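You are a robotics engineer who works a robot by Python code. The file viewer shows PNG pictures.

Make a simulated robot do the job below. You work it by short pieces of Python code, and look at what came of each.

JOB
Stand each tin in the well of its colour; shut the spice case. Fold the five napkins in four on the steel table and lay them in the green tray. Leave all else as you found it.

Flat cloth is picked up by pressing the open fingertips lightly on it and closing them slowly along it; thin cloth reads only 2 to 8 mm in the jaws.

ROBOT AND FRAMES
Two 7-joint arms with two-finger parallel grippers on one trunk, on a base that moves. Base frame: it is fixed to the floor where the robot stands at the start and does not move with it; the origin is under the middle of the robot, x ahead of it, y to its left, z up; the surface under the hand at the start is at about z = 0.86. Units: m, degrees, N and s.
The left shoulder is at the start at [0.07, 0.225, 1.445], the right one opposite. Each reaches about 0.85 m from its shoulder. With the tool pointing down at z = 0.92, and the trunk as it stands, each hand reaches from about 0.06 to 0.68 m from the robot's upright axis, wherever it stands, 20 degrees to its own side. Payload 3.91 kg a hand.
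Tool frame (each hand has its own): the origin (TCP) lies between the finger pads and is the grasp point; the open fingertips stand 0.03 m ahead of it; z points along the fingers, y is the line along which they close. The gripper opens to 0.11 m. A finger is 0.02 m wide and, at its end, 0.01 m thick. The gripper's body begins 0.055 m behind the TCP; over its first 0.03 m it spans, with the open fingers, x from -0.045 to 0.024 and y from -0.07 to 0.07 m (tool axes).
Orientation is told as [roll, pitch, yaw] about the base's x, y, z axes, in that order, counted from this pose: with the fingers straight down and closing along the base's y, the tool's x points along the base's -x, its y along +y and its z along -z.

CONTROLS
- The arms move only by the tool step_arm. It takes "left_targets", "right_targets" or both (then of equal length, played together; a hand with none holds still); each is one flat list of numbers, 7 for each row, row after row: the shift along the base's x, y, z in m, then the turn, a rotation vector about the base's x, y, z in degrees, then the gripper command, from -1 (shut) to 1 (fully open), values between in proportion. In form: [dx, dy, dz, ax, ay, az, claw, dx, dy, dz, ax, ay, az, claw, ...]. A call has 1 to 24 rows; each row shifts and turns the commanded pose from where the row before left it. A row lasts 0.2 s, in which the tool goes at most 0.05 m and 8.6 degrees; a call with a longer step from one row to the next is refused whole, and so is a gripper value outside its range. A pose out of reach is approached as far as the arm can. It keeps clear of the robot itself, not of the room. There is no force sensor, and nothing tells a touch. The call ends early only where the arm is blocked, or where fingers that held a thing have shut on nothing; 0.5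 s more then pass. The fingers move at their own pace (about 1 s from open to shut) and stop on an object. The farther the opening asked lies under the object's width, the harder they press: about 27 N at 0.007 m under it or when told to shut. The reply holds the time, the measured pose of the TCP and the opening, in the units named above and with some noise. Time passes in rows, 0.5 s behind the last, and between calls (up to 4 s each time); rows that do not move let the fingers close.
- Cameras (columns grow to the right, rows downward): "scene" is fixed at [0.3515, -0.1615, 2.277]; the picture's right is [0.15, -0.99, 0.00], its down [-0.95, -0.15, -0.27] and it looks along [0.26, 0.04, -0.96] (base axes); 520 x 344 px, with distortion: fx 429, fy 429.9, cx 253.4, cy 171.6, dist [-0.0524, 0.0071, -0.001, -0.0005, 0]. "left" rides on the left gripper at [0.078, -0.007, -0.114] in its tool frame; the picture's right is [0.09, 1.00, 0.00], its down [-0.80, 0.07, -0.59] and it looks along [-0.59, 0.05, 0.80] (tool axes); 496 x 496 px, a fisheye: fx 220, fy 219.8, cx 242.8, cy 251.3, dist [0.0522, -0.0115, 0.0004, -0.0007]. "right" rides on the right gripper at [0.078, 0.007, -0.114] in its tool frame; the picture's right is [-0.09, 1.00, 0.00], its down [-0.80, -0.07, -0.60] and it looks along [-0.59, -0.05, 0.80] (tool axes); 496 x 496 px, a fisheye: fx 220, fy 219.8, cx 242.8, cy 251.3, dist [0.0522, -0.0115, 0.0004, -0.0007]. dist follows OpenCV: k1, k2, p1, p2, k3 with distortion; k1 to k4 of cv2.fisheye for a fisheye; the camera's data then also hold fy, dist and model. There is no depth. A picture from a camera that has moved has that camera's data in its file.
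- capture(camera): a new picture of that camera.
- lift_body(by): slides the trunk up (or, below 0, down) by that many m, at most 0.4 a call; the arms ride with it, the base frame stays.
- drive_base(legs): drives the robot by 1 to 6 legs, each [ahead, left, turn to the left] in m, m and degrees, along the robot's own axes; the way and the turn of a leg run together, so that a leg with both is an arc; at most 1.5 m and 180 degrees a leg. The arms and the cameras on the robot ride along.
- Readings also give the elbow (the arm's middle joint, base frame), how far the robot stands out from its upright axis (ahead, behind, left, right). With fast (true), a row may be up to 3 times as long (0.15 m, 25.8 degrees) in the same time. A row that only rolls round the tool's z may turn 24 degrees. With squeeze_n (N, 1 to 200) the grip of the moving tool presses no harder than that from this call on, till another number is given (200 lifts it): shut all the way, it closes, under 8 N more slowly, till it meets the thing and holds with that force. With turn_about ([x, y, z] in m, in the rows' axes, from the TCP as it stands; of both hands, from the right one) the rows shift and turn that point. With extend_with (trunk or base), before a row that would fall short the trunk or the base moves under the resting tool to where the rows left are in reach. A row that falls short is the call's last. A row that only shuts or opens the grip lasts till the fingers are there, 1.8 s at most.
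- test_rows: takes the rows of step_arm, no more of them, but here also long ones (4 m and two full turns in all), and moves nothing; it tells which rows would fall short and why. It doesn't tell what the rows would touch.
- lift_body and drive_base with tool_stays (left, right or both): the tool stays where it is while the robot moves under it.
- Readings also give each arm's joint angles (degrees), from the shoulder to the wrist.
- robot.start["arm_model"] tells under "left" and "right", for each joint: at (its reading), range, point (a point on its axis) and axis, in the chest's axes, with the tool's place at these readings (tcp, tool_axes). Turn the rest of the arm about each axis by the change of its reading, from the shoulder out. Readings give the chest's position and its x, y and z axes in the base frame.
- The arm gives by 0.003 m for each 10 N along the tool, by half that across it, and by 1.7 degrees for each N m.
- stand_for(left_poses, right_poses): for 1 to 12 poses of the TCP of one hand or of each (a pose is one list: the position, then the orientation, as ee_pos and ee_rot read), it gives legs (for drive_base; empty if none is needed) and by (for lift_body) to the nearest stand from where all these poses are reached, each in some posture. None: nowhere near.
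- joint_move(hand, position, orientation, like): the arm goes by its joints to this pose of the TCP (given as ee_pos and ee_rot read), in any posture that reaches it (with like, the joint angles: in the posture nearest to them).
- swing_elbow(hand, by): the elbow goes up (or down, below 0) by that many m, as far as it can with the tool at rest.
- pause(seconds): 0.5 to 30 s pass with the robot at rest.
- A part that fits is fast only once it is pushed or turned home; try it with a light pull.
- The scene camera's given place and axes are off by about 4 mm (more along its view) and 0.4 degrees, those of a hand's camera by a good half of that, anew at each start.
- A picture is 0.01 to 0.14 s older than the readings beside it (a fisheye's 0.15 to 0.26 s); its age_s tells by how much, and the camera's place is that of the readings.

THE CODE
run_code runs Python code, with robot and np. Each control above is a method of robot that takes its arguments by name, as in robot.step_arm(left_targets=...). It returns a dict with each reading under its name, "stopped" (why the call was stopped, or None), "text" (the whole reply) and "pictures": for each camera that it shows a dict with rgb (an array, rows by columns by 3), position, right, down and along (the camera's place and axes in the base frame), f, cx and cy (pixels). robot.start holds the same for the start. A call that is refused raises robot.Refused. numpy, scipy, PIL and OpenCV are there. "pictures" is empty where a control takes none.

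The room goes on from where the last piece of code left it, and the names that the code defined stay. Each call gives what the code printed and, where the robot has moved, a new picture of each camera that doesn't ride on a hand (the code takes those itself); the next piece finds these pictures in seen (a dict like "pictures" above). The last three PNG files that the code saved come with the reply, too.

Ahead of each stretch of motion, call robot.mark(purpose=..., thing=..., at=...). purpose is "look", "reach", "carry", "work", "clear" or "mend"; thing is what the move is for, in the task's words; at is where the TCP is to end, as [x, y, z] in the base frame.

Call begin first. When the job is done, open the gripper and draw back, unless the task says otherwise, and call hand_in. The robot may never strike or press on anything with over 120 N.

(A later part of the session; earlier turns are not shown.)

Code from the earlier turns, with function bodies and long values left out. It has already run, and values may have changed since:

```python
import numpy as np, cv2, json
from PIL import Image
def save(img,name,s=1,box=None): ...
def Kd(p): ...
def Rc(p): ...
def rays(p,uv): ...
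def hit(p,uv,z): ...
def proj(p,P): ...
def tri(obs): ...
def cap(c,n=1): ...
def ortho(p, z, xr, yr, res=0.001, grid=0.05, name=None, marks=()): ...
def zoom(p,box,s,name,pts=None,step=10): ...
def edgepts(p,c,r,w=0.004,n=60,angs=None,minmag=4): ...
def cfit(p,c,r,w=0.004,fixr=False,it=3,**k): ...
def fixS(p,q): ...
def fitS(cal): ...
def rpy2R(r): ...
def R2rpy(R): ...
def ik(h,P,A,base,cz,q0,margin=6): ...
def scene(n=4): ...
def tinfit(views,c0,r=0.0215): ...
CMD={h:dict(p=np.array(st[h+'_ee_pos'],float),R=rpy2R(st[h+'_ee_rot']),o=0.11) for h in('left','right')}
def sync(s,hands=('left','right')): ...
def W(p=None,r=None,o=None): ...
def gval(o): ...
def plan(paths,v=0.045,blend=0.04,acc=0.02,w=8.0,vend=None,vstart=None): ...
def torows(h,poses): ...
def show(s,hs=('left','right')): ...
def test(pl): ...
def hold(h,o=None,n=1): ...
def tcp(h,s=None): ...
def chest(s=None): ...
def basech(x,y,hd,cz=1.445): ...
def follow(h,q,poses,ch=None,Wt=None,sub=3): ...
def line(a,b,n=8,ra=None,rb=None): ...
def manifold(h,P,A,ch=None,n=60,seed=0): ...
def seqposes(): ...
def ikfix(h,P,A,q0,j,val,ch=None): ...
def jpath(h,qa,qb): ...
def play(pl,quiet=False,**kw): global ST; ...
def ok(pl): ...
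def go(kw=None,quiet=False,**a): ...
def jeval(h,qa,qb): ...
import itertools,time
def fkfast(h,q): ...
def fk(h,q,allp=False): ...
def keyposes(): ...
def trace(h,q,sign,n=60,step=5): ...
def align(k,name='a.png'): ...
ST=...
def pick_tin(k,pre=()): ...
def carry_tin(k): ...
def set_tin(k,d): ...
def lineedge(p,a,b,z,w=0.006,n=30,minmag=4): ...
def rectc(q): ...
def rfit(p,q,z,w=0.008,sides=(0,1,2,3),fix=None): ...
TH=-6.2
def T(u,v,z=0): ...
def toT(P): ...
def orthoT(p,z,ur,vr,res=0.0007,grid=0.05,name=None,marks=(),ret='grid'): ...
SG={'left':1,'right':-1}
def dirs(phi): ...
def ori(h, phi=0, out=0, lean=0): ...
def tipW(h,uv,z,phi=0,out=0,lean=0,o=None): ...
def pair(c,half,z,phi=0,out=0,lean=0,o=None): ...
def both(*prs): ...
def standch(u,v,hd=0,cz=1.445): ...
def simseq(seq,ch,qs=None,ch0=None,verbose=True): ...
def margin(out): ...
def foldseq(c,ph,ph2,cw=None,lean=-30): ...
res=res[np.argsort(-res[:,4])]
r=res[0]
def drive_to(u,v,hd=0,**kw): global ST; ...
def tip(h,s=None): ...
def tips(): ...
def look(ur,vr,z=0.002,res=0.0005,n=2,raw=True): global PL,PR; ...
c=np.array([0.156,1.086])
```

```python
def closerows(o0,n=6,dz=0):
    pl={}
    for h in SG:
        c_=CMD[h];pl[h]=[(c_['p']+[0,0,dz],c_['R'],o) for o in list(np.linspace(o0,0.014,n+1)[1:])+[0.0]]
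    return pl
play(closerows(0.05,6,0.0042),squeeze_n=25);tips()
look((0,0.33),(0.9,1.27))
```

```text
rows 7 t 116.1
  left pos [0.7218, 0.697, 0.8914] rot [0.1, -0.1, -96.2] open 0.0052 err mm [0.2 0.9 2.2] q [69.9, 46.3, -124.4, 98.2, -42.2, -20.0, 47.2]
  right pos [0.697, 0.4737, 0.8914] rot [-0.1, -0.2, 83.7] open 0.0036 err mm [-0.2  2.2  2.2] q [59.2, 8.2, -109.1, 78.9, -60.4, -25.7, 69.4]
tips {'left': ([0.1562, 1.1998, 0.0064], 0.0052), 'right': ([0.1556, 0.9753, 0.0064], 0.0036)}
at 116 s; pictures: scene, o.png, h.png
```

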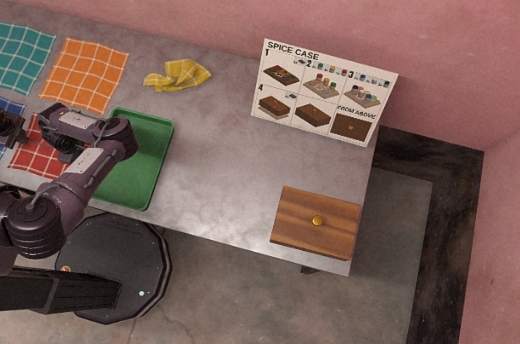

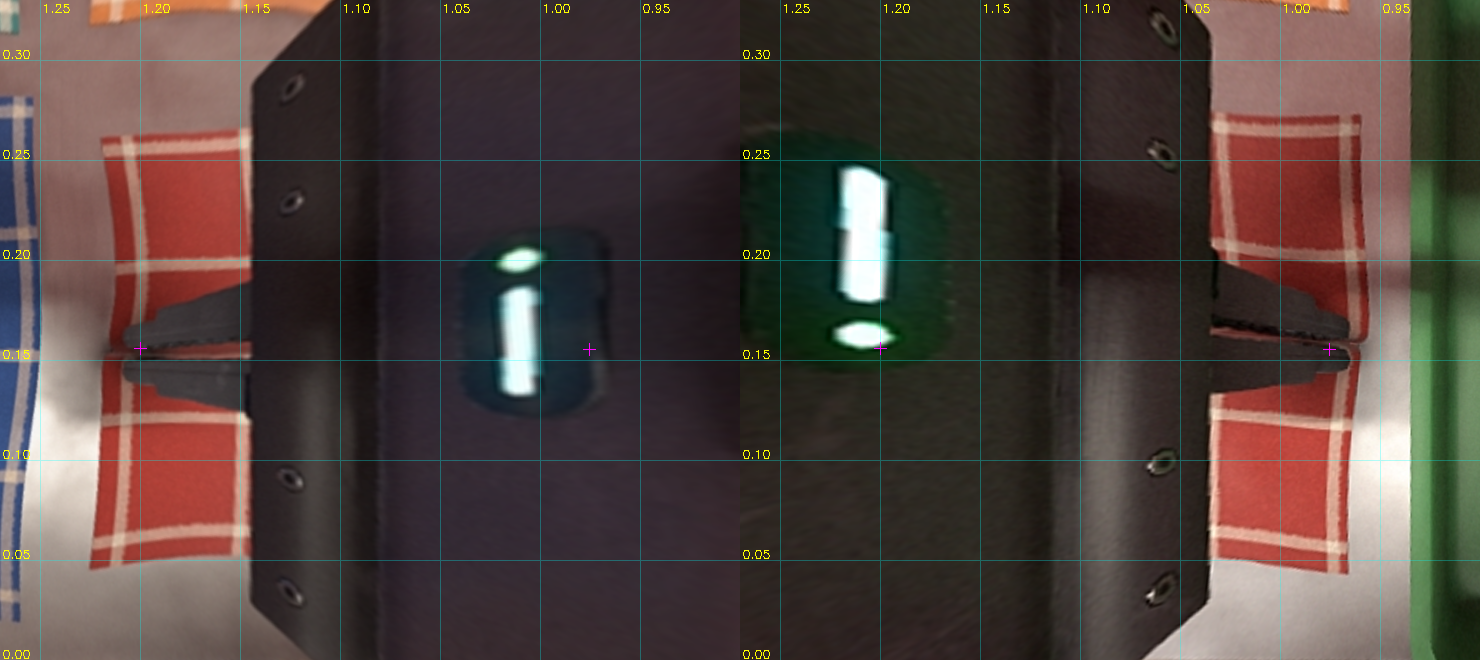

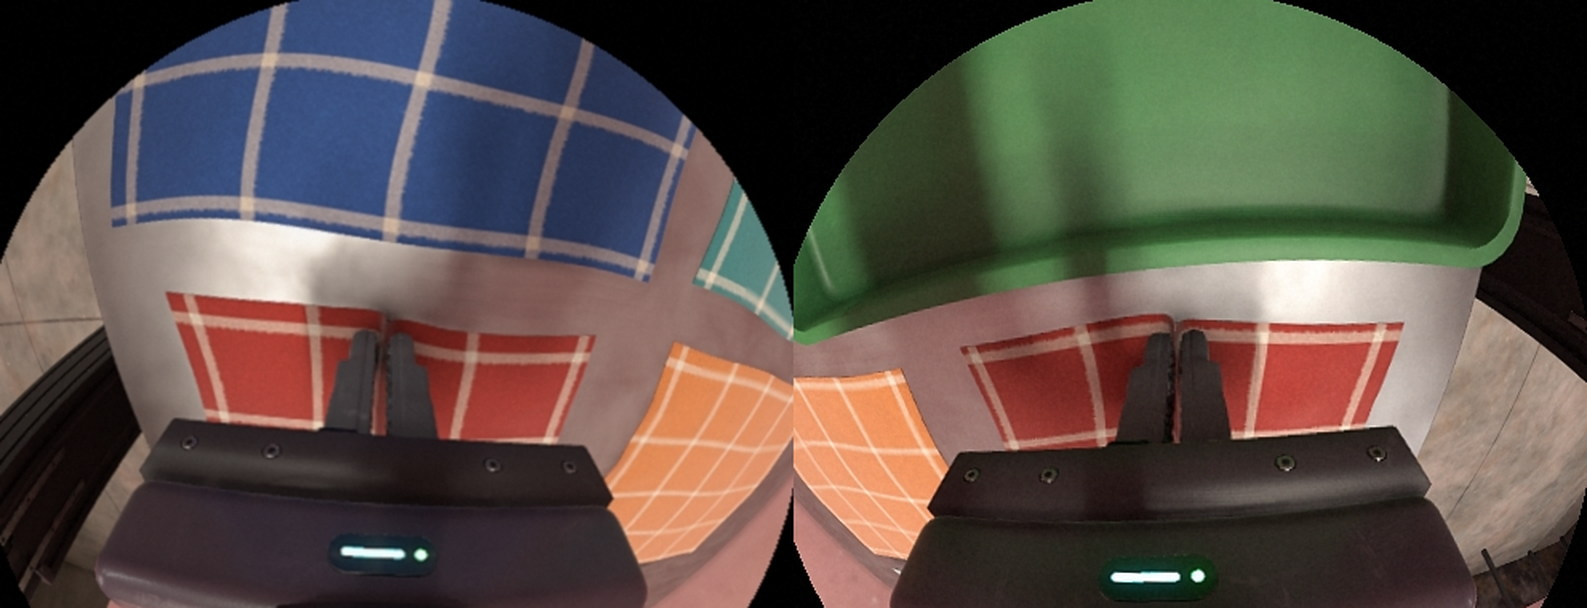

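```python
ZT=0.860
robot.mark(purpose='work',thing='red napkin (first fold)',at=T(0.12,1.086,0.05).tolist())
go(**both(pair(c,.113,.09),pair(c+[0.07,0],.113,.125)),v=0.025);tips()
look((0.05,0.38),(0.9,1.27));S8=scene(3);zoom(S8,(0,60,160,220),6,'a.png');
```

```text
rows 8 t 118.8
  left pos [0.7912, 0.6906, 1.0137] rot [-0.2, -0.1, -96.3] open 0.0022 err mm [ 0.   2.  -1.3] q [86.2, 49.9, -118.0, 104.5, -60.5, -9.7, 52.3]
  right pos [0.7674, 0.465, 1.0149] rot [0.0, 0.0, 83.7] open 0.0022 err mm [ 0.6  1.1 -0.1] q [76.3, 10.0, -104.3, 85.8, -72.2, -12.5, 75.9]
tips {'left': ([0.2257, 1.201, 0.1237], 0.0022), 'right': ([0.2265, 0.9742, 0.1249], 0.0022)}
at 119 s; pictures: scene, o.png, h.png, a.png
```

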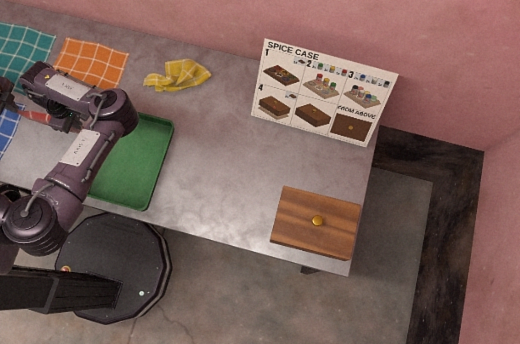

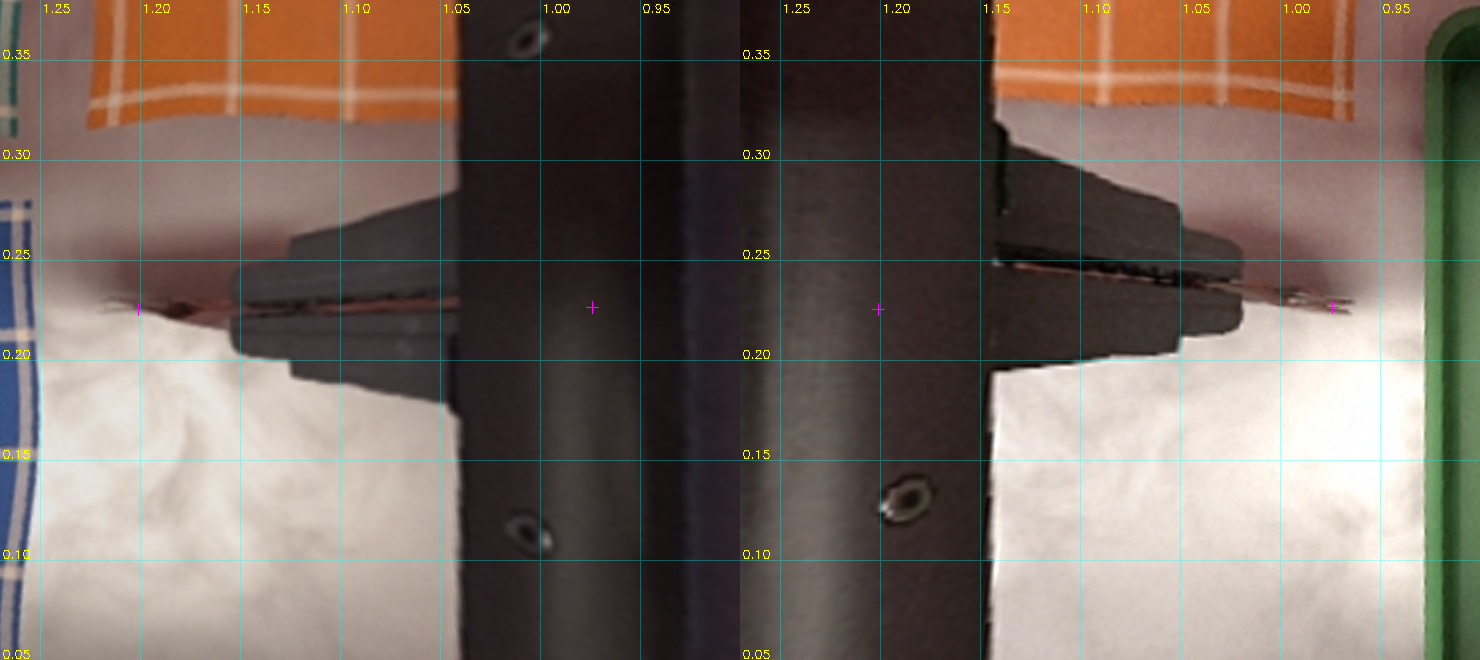

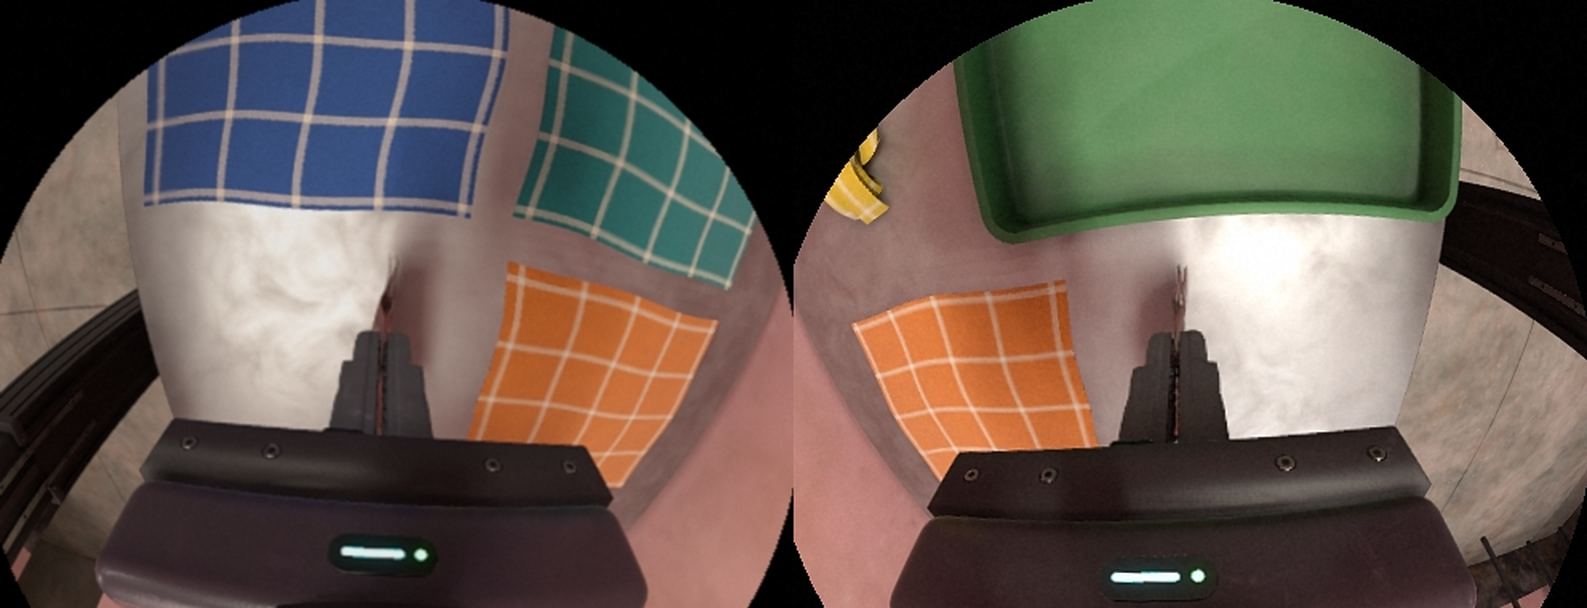

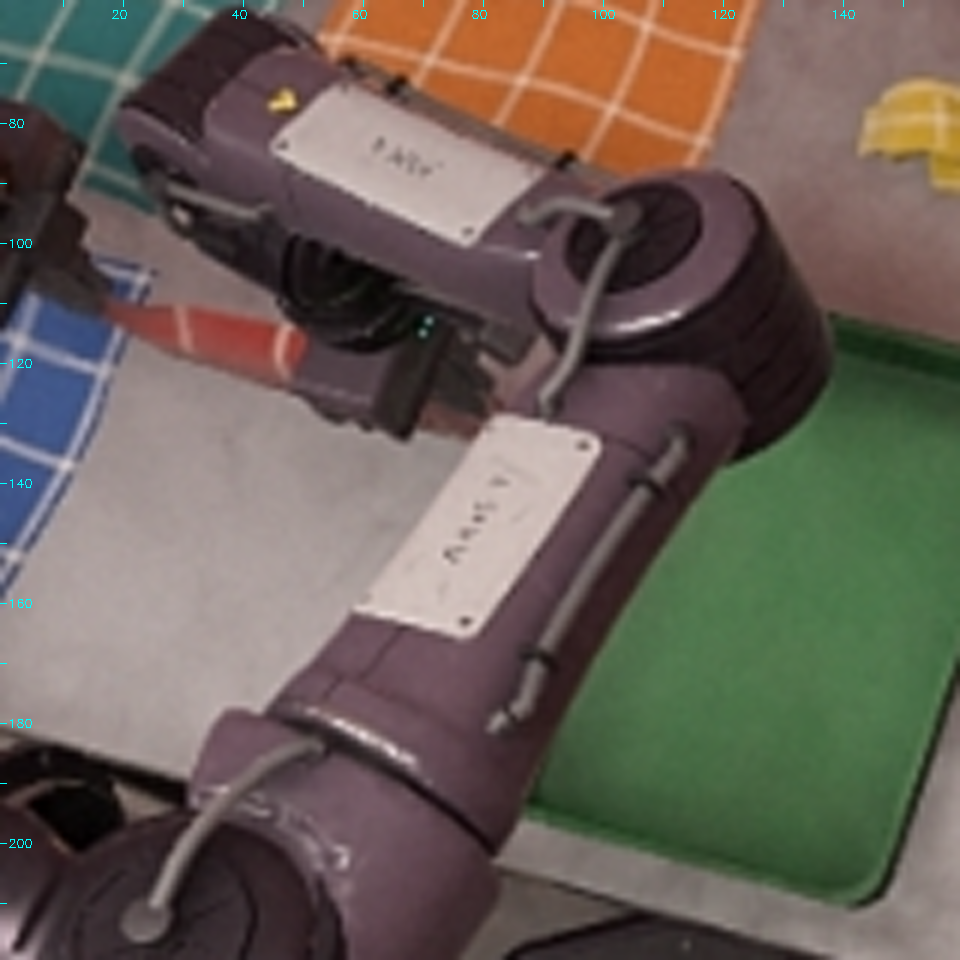

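```python
v0=1.086
go(**both(pair([0.205,v0],.113,.098,0,0,-8),pair([0.135,v0],.113,.04,0,0,-24),pair([0.105,v0],.113,.015,0,0,-30)),v=0.022);tips()
look((0.0,0.30),(0.9,1.27));h1=np.hstack([PL['rgb'][100:300,120:380],PR['rgb'][100:300,120:380]])
play({h:hold(h,0.024,1) for h in SG},quiet=True)
look((0.0,0.30),(0.9,1.27));h2=np.hstack([PL['rgb'][100:300,120:380],PR['rgb'][100:300,120:380]])
robot.mark(purpose='clear',thing='red napkin',at=T(0.07,1.086,0.07).tolist())
go(**both(pair([0.072,v0],.113,.019,0,0,-30),pair([0.075,v0],.113,.06,0,0,-15,0.05)),v=0.02,blend=0.012);tips()
save(np.vstack([h1,h2]),'a.png',3)
look((0.0,0.30),(0.9,1.27))
```

```text
rows 9 t 121.7
  left pos [0.6547, 0.7049, 0.8993] rot [29.8, -0.1, -96.4] open 0.002 err mm [-1.3  1.6 -1.7] q [46.4, 60.2, -129.8, 113.1, 29.0, -49.3, -3.6]
  right pos [0.6313, 0.48, 0.9005] rot [-29.9, 0.1, 83.5] open 0.0022 err mm [-0.3  1.4 -0.5] q [57.4, 0.2, -126.8, 93.8, -59.7, -64.7, 97.6]
tips {'left': ([0.1035, 1.2004, 0.0133], 0.002), 'right': ([0.1045, 0.9743, 0.0145], 0.0022)}
rows 5 t 124.0
  left pos [0.6327, 0.708, 0.9479] rot [15.2, -0.1, -96.3] open 0.05 err mm [-0.6  2.3 -1.1] q [45.9, 71.9, -109.3, 125.7, -18.9, -49.9, 20.4]
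  right pos [0.6085, 0.4824, 0.9487] rot [-15.0, -0.1, 83.7] open 0.05 err mm [-0.4  1.4 -0.3] q [57.4, 7.8, -112.2, 103.7, -74.2, -52.6, 98.3]
tips {'left': ([0.0742, 1.2011, 0.0589], 0.05), 'right': ([0.0744, 0.9743, 0.0597], 0.05)}
at 124 s; pictures: scene, a.png, o.png, h.png
```

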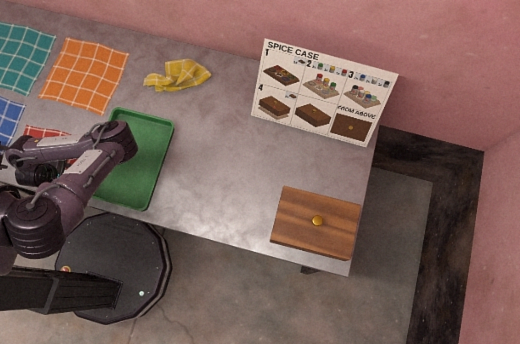

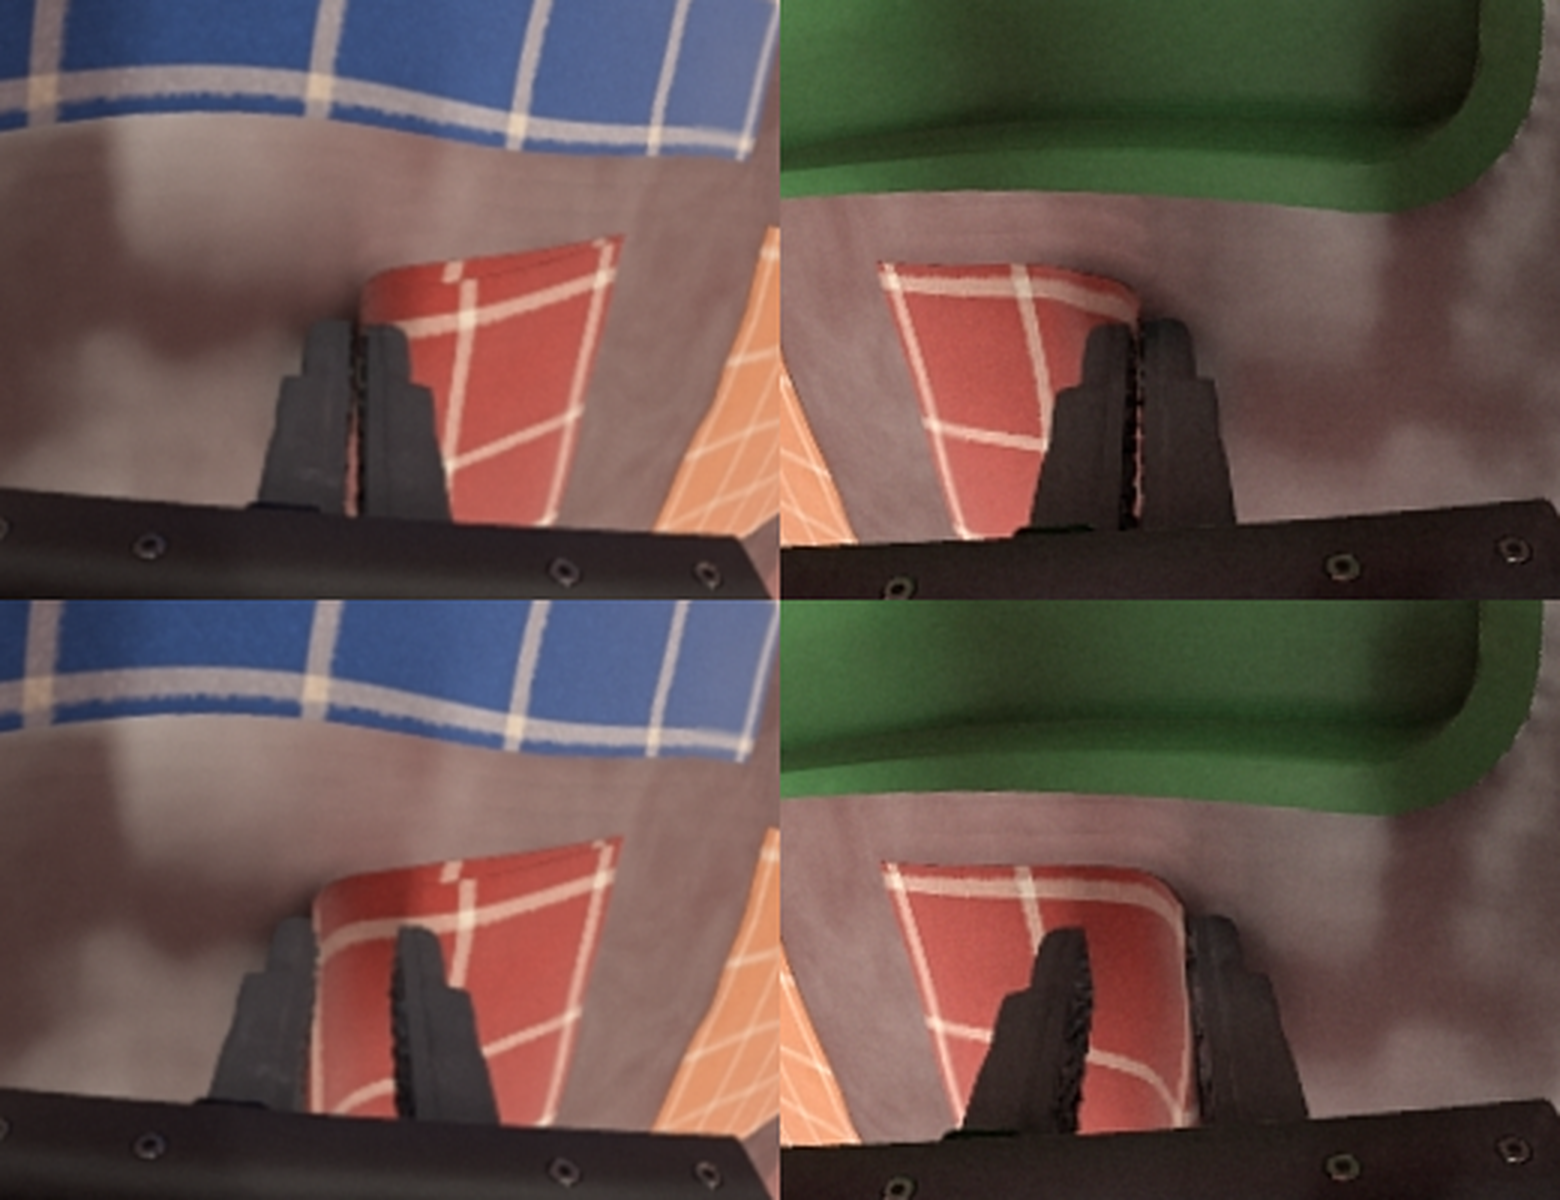

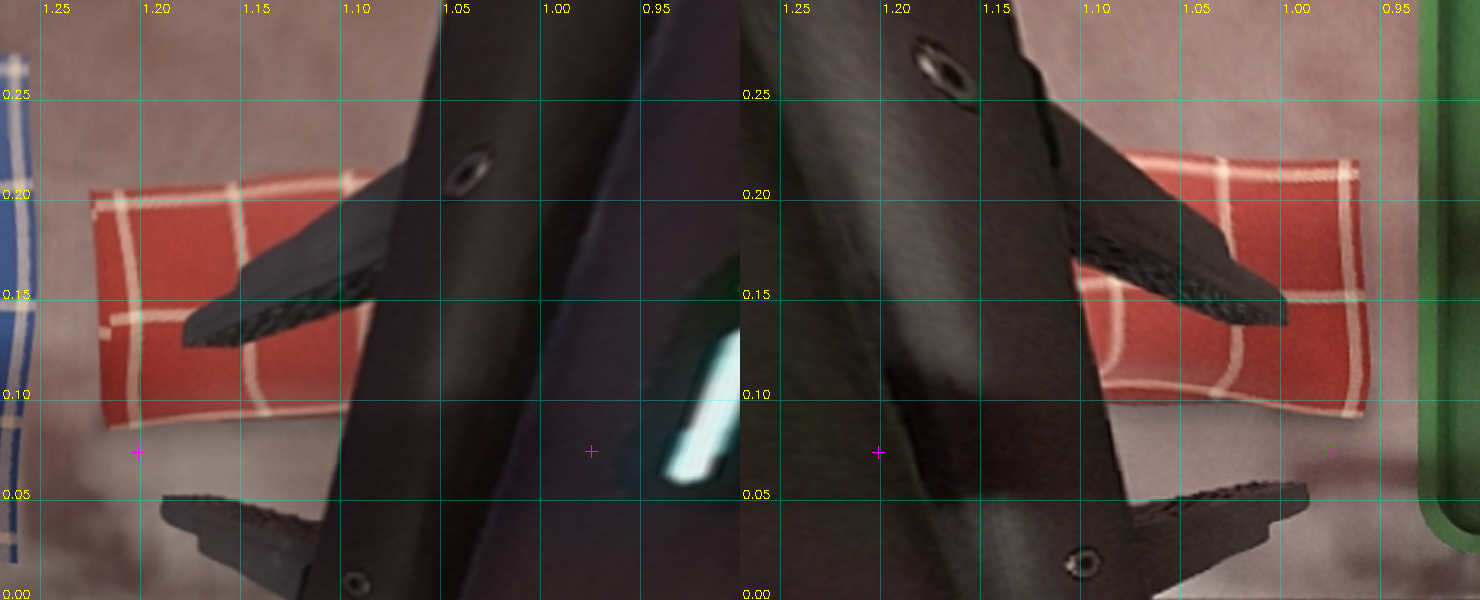

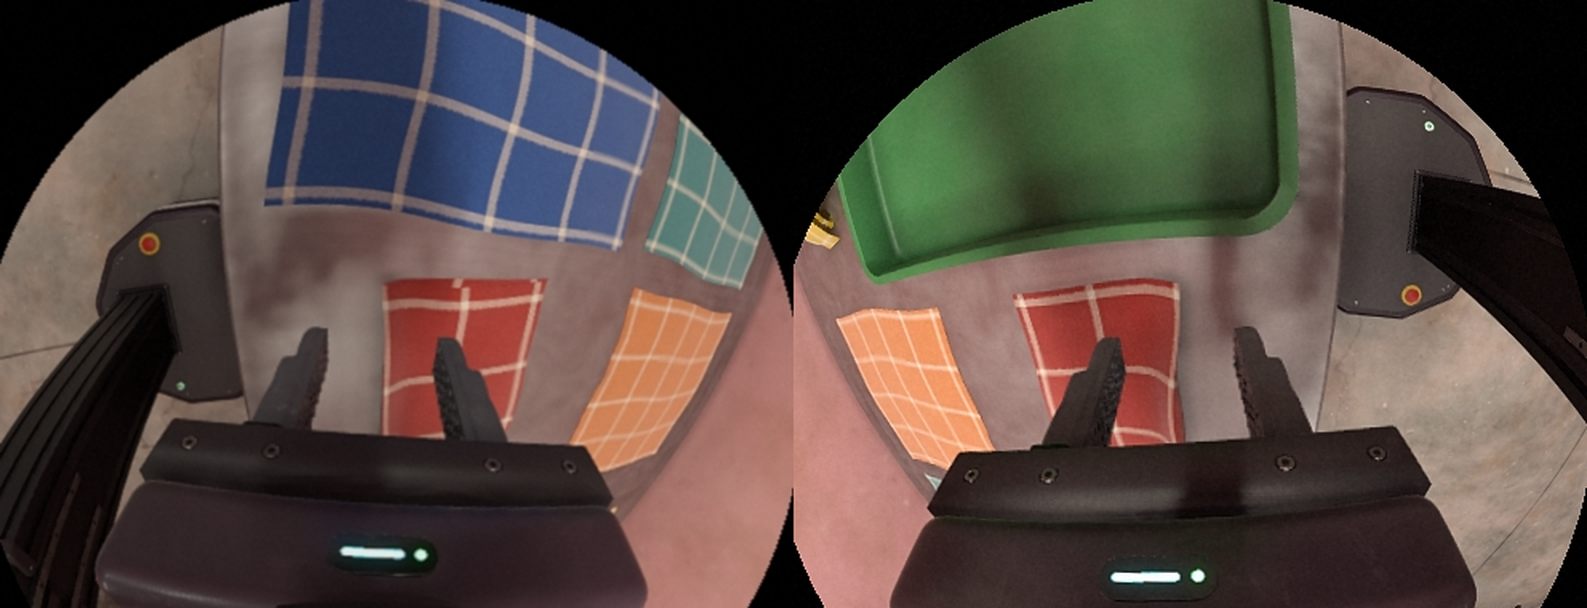

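```python
c2=np.array([0.153,1.089])
def rotpath(c0,c1,h0,h1,z0,z1,p0,p1,o0,o1,l0=0,l1=0,n=4,o=None):
    return [pair(np.array(c0)+(np.array(c1)-c0)*t,h0+(h1-h0)*t,z0+(z1-z0)*t,p0+(p1-p0)*t,o0+(o1-o0)*t,l0+(l1-l0)*t,o) for t in np.linspace(0,1,n+1)[1:]]
for outt in(12,16,20,25):
    pl=plan(both(*rotpath([0.075,v0],c2,.113,.047,.06,.045,0,-90,0,outt,-15,0,o=0.05),pair(c2,.047,0.004,-90,outt)))
    print(outt,ok(pl))
    for h in SG: print('   ',follow(h,ST[h+'_joint angles'],pl[h])[-1].round(0))
```

```text
12 True
    [  65.   22. -112.   72.  -62.   -4.  -38.]
    [ 41.  -6. -96.  69. -62. -56. 154.]
16 True
    [  66.   19. -113.   67.  -64.    2.  -40.]
    [ 41.  -6. -99.  71. -58. -60. 154.]
20 True
    [  66.   15. -114.   61.  -66.    8.  -42.]
    [  40.   -6. -101.   73.  -55.  -64.  154.]
25 True
    [  66.   10. -117.   51.  -69.   17.  -46.]
    [  40.   -6. -104.   74.  -48.  -69.  152.]
at 124 s; pictures: scene
```

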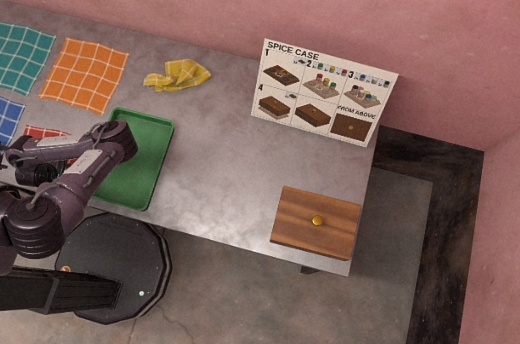

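```python
OUT=14
robot.mark(purpose='reach',thing='red napkin',at=T(*c2,0.03).tolist())
go(**both(*rotpath([0.075,v0],c2,.113,.047,.06,.04,0,-90,0,OUT,-15,0,o=0.05)));tips()
def look(ur,vr,z=0.002,res=0.0005,n=2,raw=True,stack='h'):
    global PL,PR
    PL=cap('left',n);PR=cap('right',n)
    a=orthoT(PL,z,ur,vr,res,marks=[tip(h) for h in SG]);b=orthoT(PR,z,ur,vr,res,marks=[tip(h) for h in SG]);Image.fromarray((np.hstack if stack=='h' else np.vstack)([a,b])).save('o.png')
    if raw: save(np.hstack([PL['rgb'][:380],PR['rgb'][:380]]),'h.png',1.6)
look((0.05,0.27),(0.92,1.26),z=0.003,res=0.0004,stack='v')
```

```text
rows 14 t 127.3
  left pos [0.76, 0.5829, 0.9276] rot [0.0, -14.0, 173.8] open 0.05 err mm [-0.7  1.7 -1.5] q [69.1, 24.3, -110.3, 78.7, -66.1, -2.0, -35.0]
  right pos [0.6534, 0.5946, 0.9289] rot [-0.1, -14.1, -6.5] open 0.05 err mm [ 0.6  1.6 -0.2] q [39.6, -6.1, -91.5, 75.2, -71.5, -63.0, 161.5]
tips {'left': ([0.1992, 1.0906, 0.0385], 0.05), 'right': ([0.1065, 1.0906, 0.0398], 0.05)}
at 127 s; pictures: scene, o.png, h.png
```

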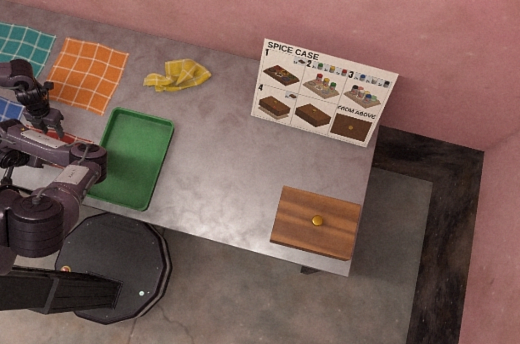

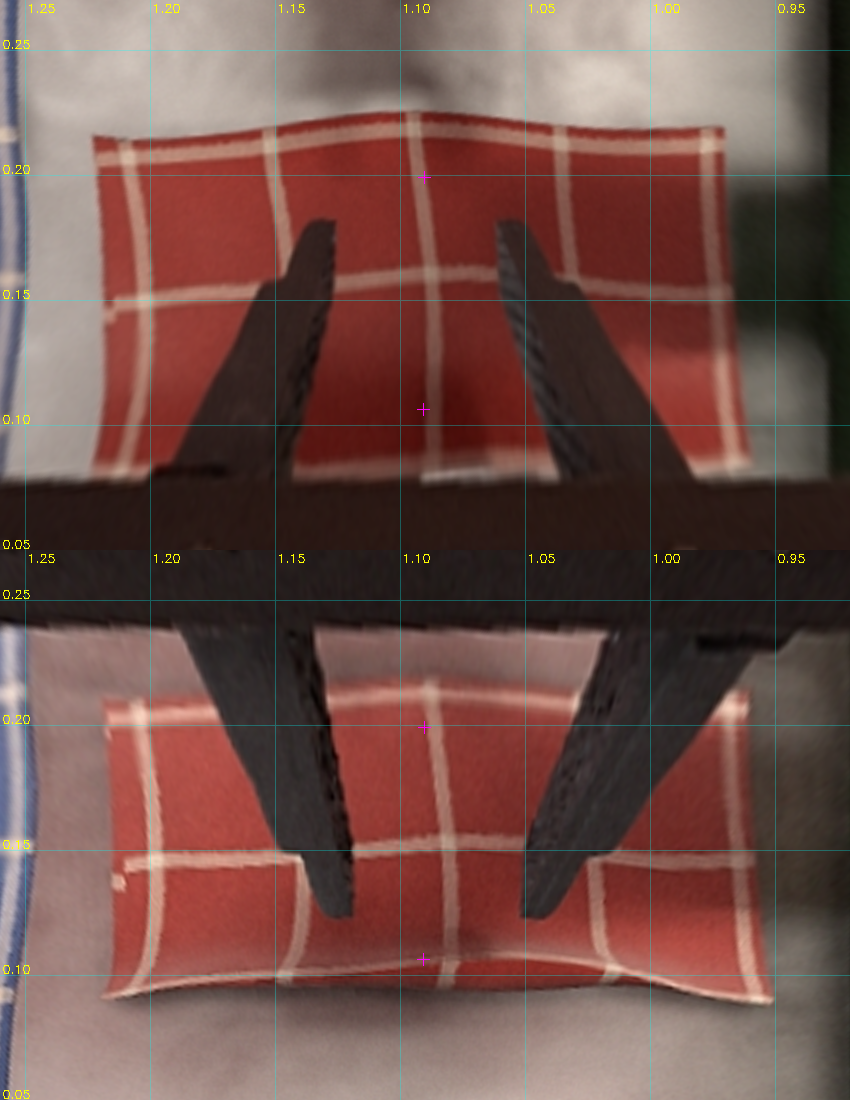

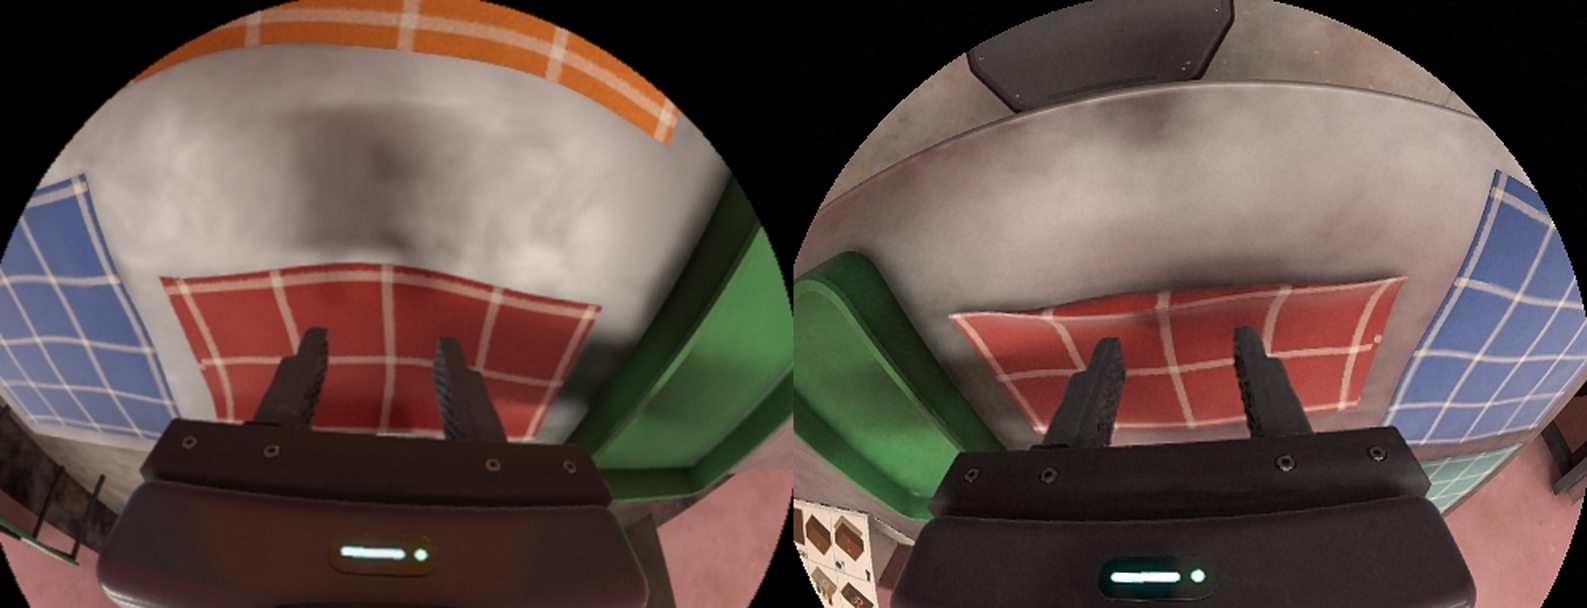

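```python
c2=np.array([0.1555,1.089]);H2=0.0445
a=pair(c2,H2,0.022,-90,OUT);a['right']=tipW('right',[0.117,1.089],0.022,-90,OUT)
go(**both(a,pair(c2,H2,0.0022,-90,OUT)),v=0.012,blend=0.005);tips()
look((0.05,0.27),(0.92,1.26),z=0.003,res=0.0004,stack='v')
```

```text
rows 4 t 128.6
  left pos [0.7598, 0.5825, 0.8933] rot [0.0, -13.9, 173.7] open 0.05 err mm [-0.9  1.3  2. ] q [65.7, 21.1, -111.9, 71.7, -62.7, -1.6, -38.2]
  right pos [0.6584, 0.5938, 0.8932] rot [-0.3, -14.3, -6.4] open 0.0497 err mm [0.7 1.4 1.9] q [36.7, -4.9, -92.6, 70.5, -57.4, -63.0, 147.4]
tips {'left': ([0.1991, 1.0902, 0.0042], 0.05), 'right': ([0.1117, 1.0903, 0.0041], 0.0497)}
at 129 s; pictures: scene, o.png, h.png
```

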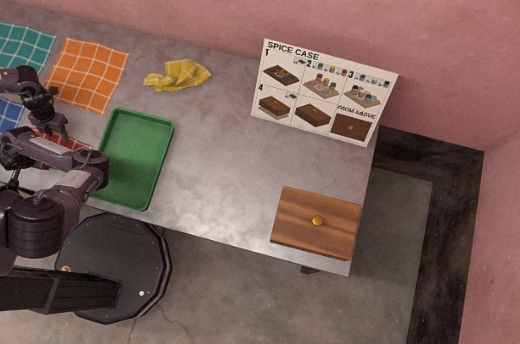

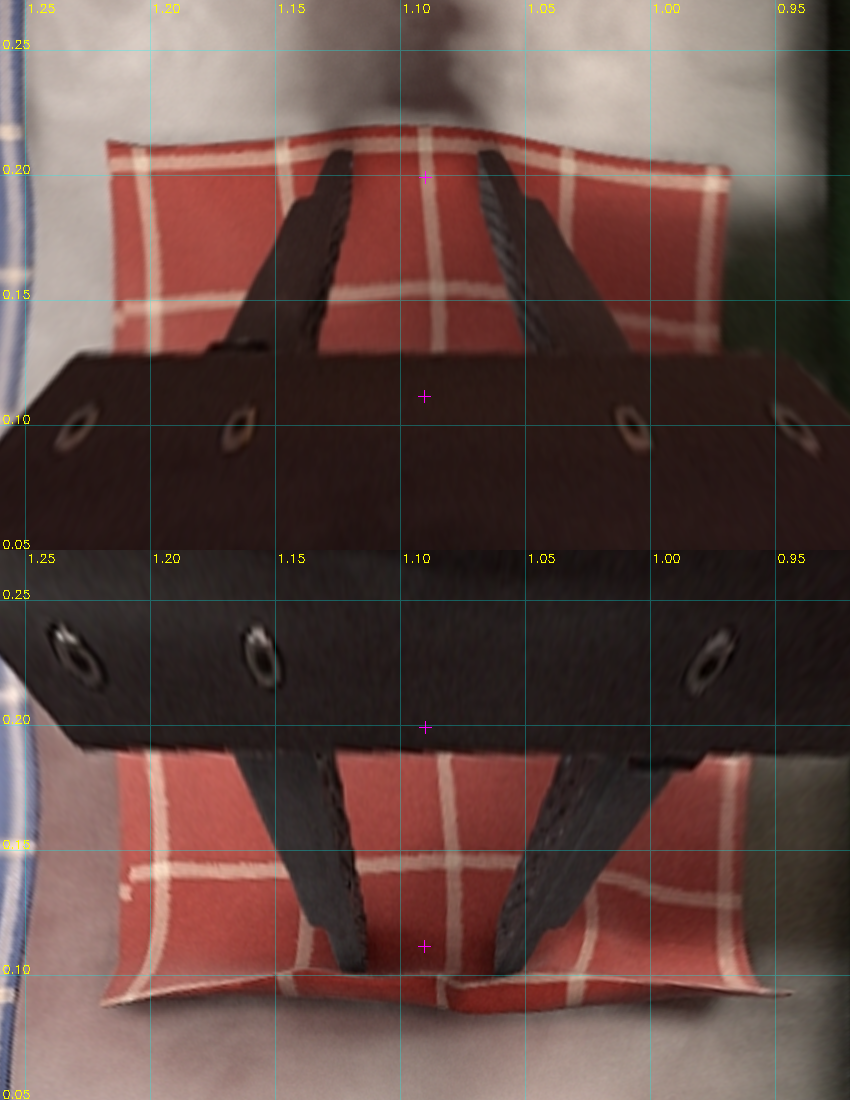

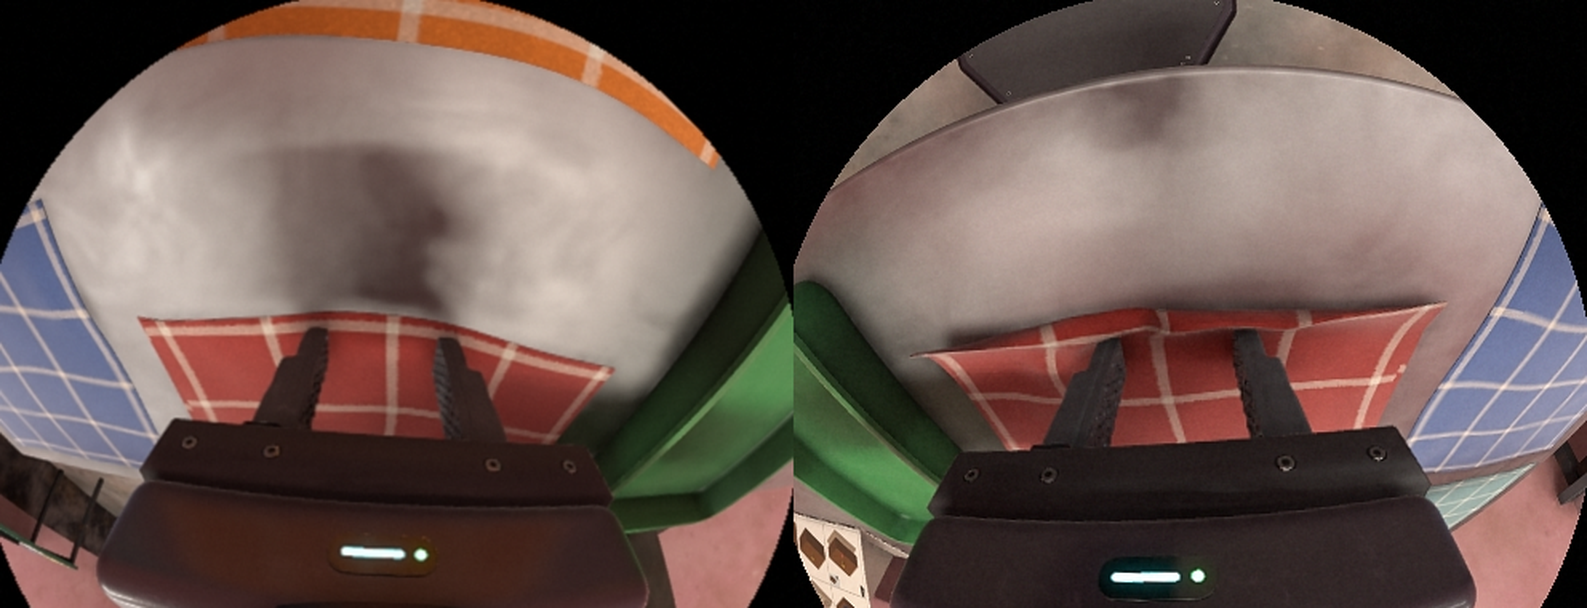

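```python
play(closerows(0.05,6),squeeze_n=25);tips()
look((0.05,0.27),(0.92,1.26),z=0.003,res=0.0004,stack='v')
save(np.hstack([PL['rgb'][140:290,120:380],PR['rgb'][140:290,120:380]]),'a.png',3)
```

```text
rows 7 t 136.5
  left pos [0.7601, 0.5821, 0.8933] rot [0.3, -14.3, 173.6] open 0.0049 err mm [-0.6  0.9  2. ] q [65.7, 21.2, -111.8, 71.5, -62.7, -1.2, -38.5]
  right pos [0.6584, 0.5937, 0.893] rot [0.0, -14.1, -6.3] open 0.0063 err mm [0.7 1.3 1.7] q [36.7, -4.7, -92.5, 70.8, -57.3, -62.8, 147.2]
tips {'left': ([0.1992, 1.0897, 0.0042], 0.0049), 'right': ([0.1116, 1.0903, 0.0039], 0.0063)}
at 137 s; pictures: scene, o.png, h.png, a.png
```

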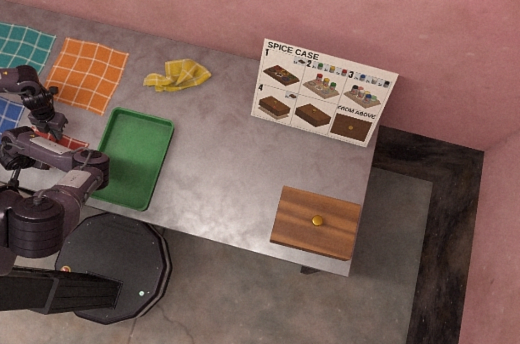

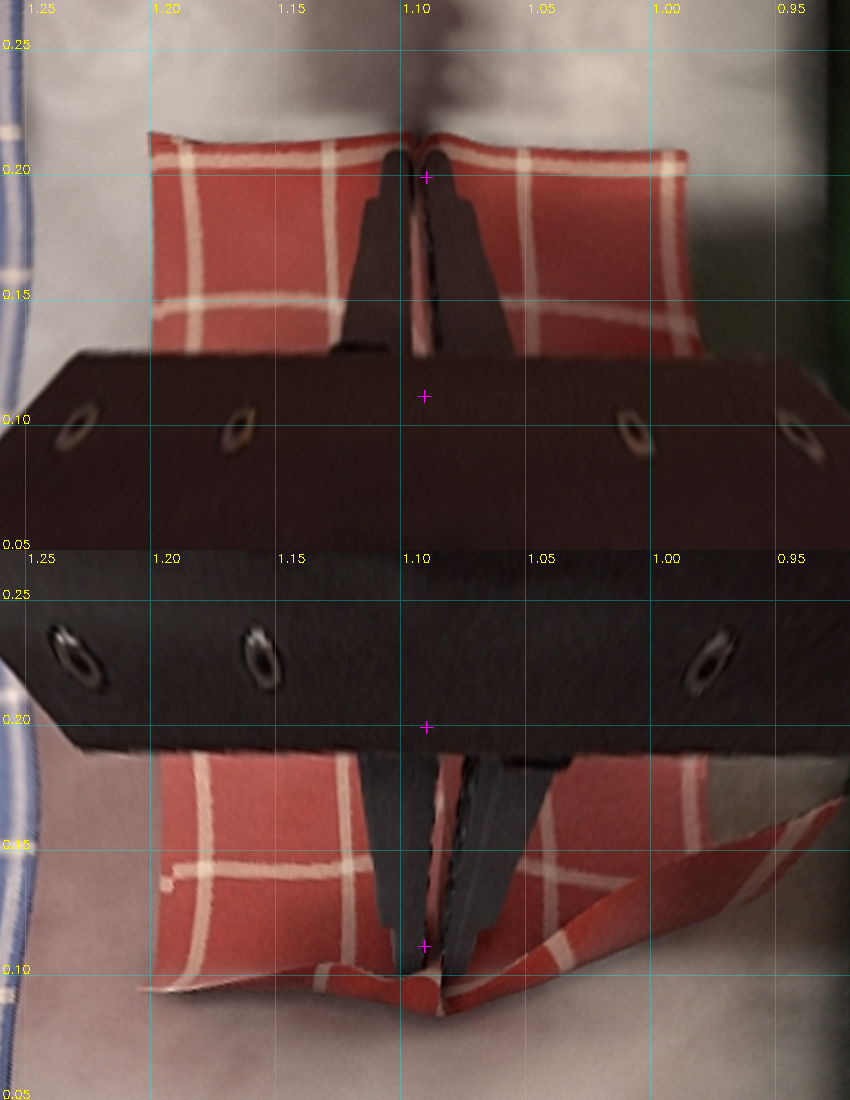

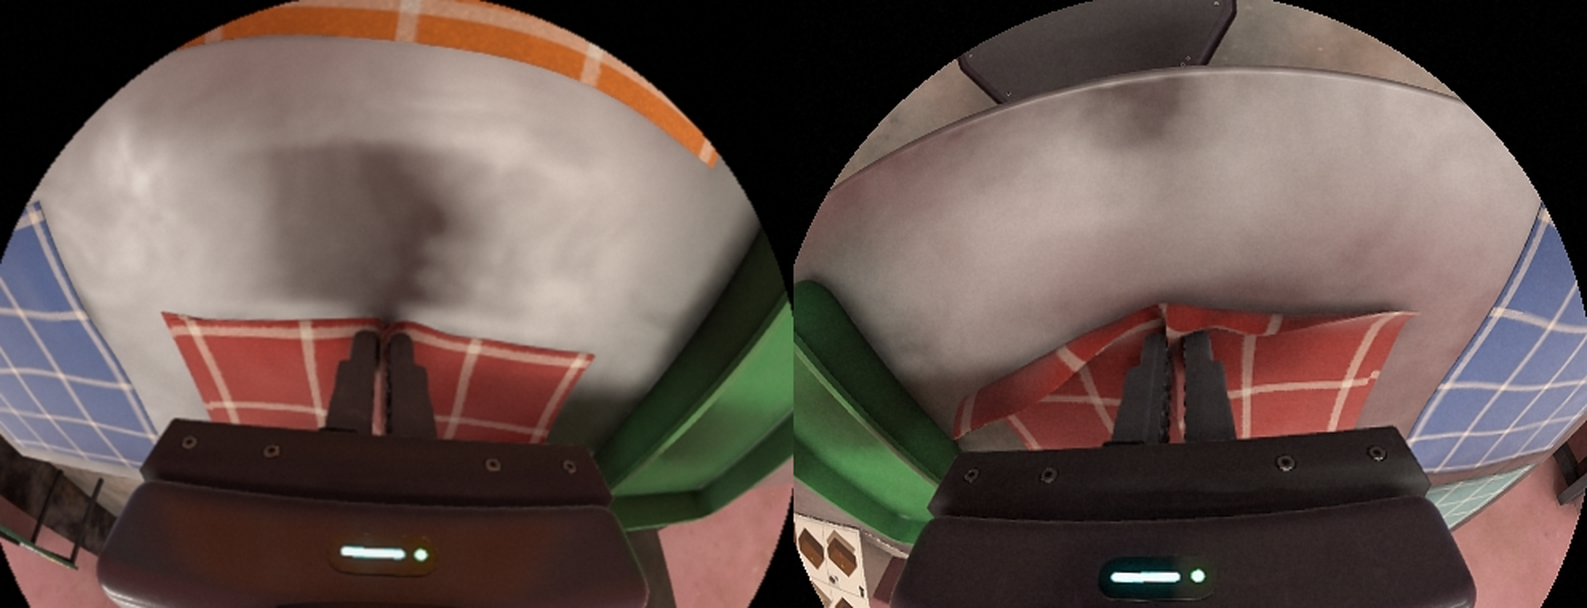

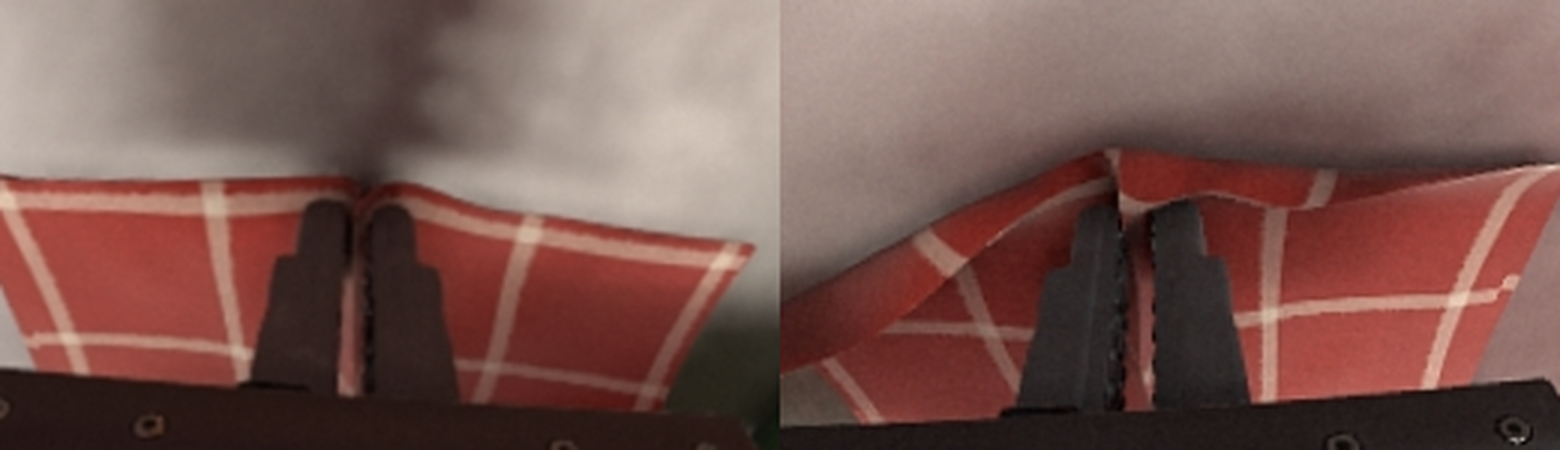

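```python
robot.mark(purpose='work',thing='red napkin (second fold)',at=T(0.14,1.08,0.05).tolist())
go(**both(pair(c2,H2,0.07,-90,OUT),*rotpath(c2,[0.19,1.085],H2,H2,0.09,0.135,-90,-45,OUT,OUT,n=2)),v=0.025);tips()
look((0.05,0.33),(0.92,1.26),z=0.003,res=0.0005)
save(np.hstack([PL['rgb'][120:290,120:380],PR['rgb'][120:290,120:380]]),'a.png',3)
```

```text
rows 10 t 140.7
  left pos [0.7829, 0.6136, 1.0223] rot [0.1, -14.2, -141.3] open 0.0041 err mm [-0.5  2.  -1.8] q [72.5, 43.3, -97.2, 95.6, -70.4, -0.6, 5.3]
  right pos [0.7023, 0.5484, 1.0238] rot [0.0, -13.9, 38.6] open 0.0018 err mm [-0.4  1.7 -0.3] q [0.7, -2.3, -39.8, 102.2, -48.0, -90.2, 43.1]
tips {'left': ([0.2207, 1.1183, 0.1332], 0.0041), 'right': ([0.1579, 1.0551, 0.1347], 0.0018)}
at 141 s; pictures: scene, o.png, h.png, a.png
```

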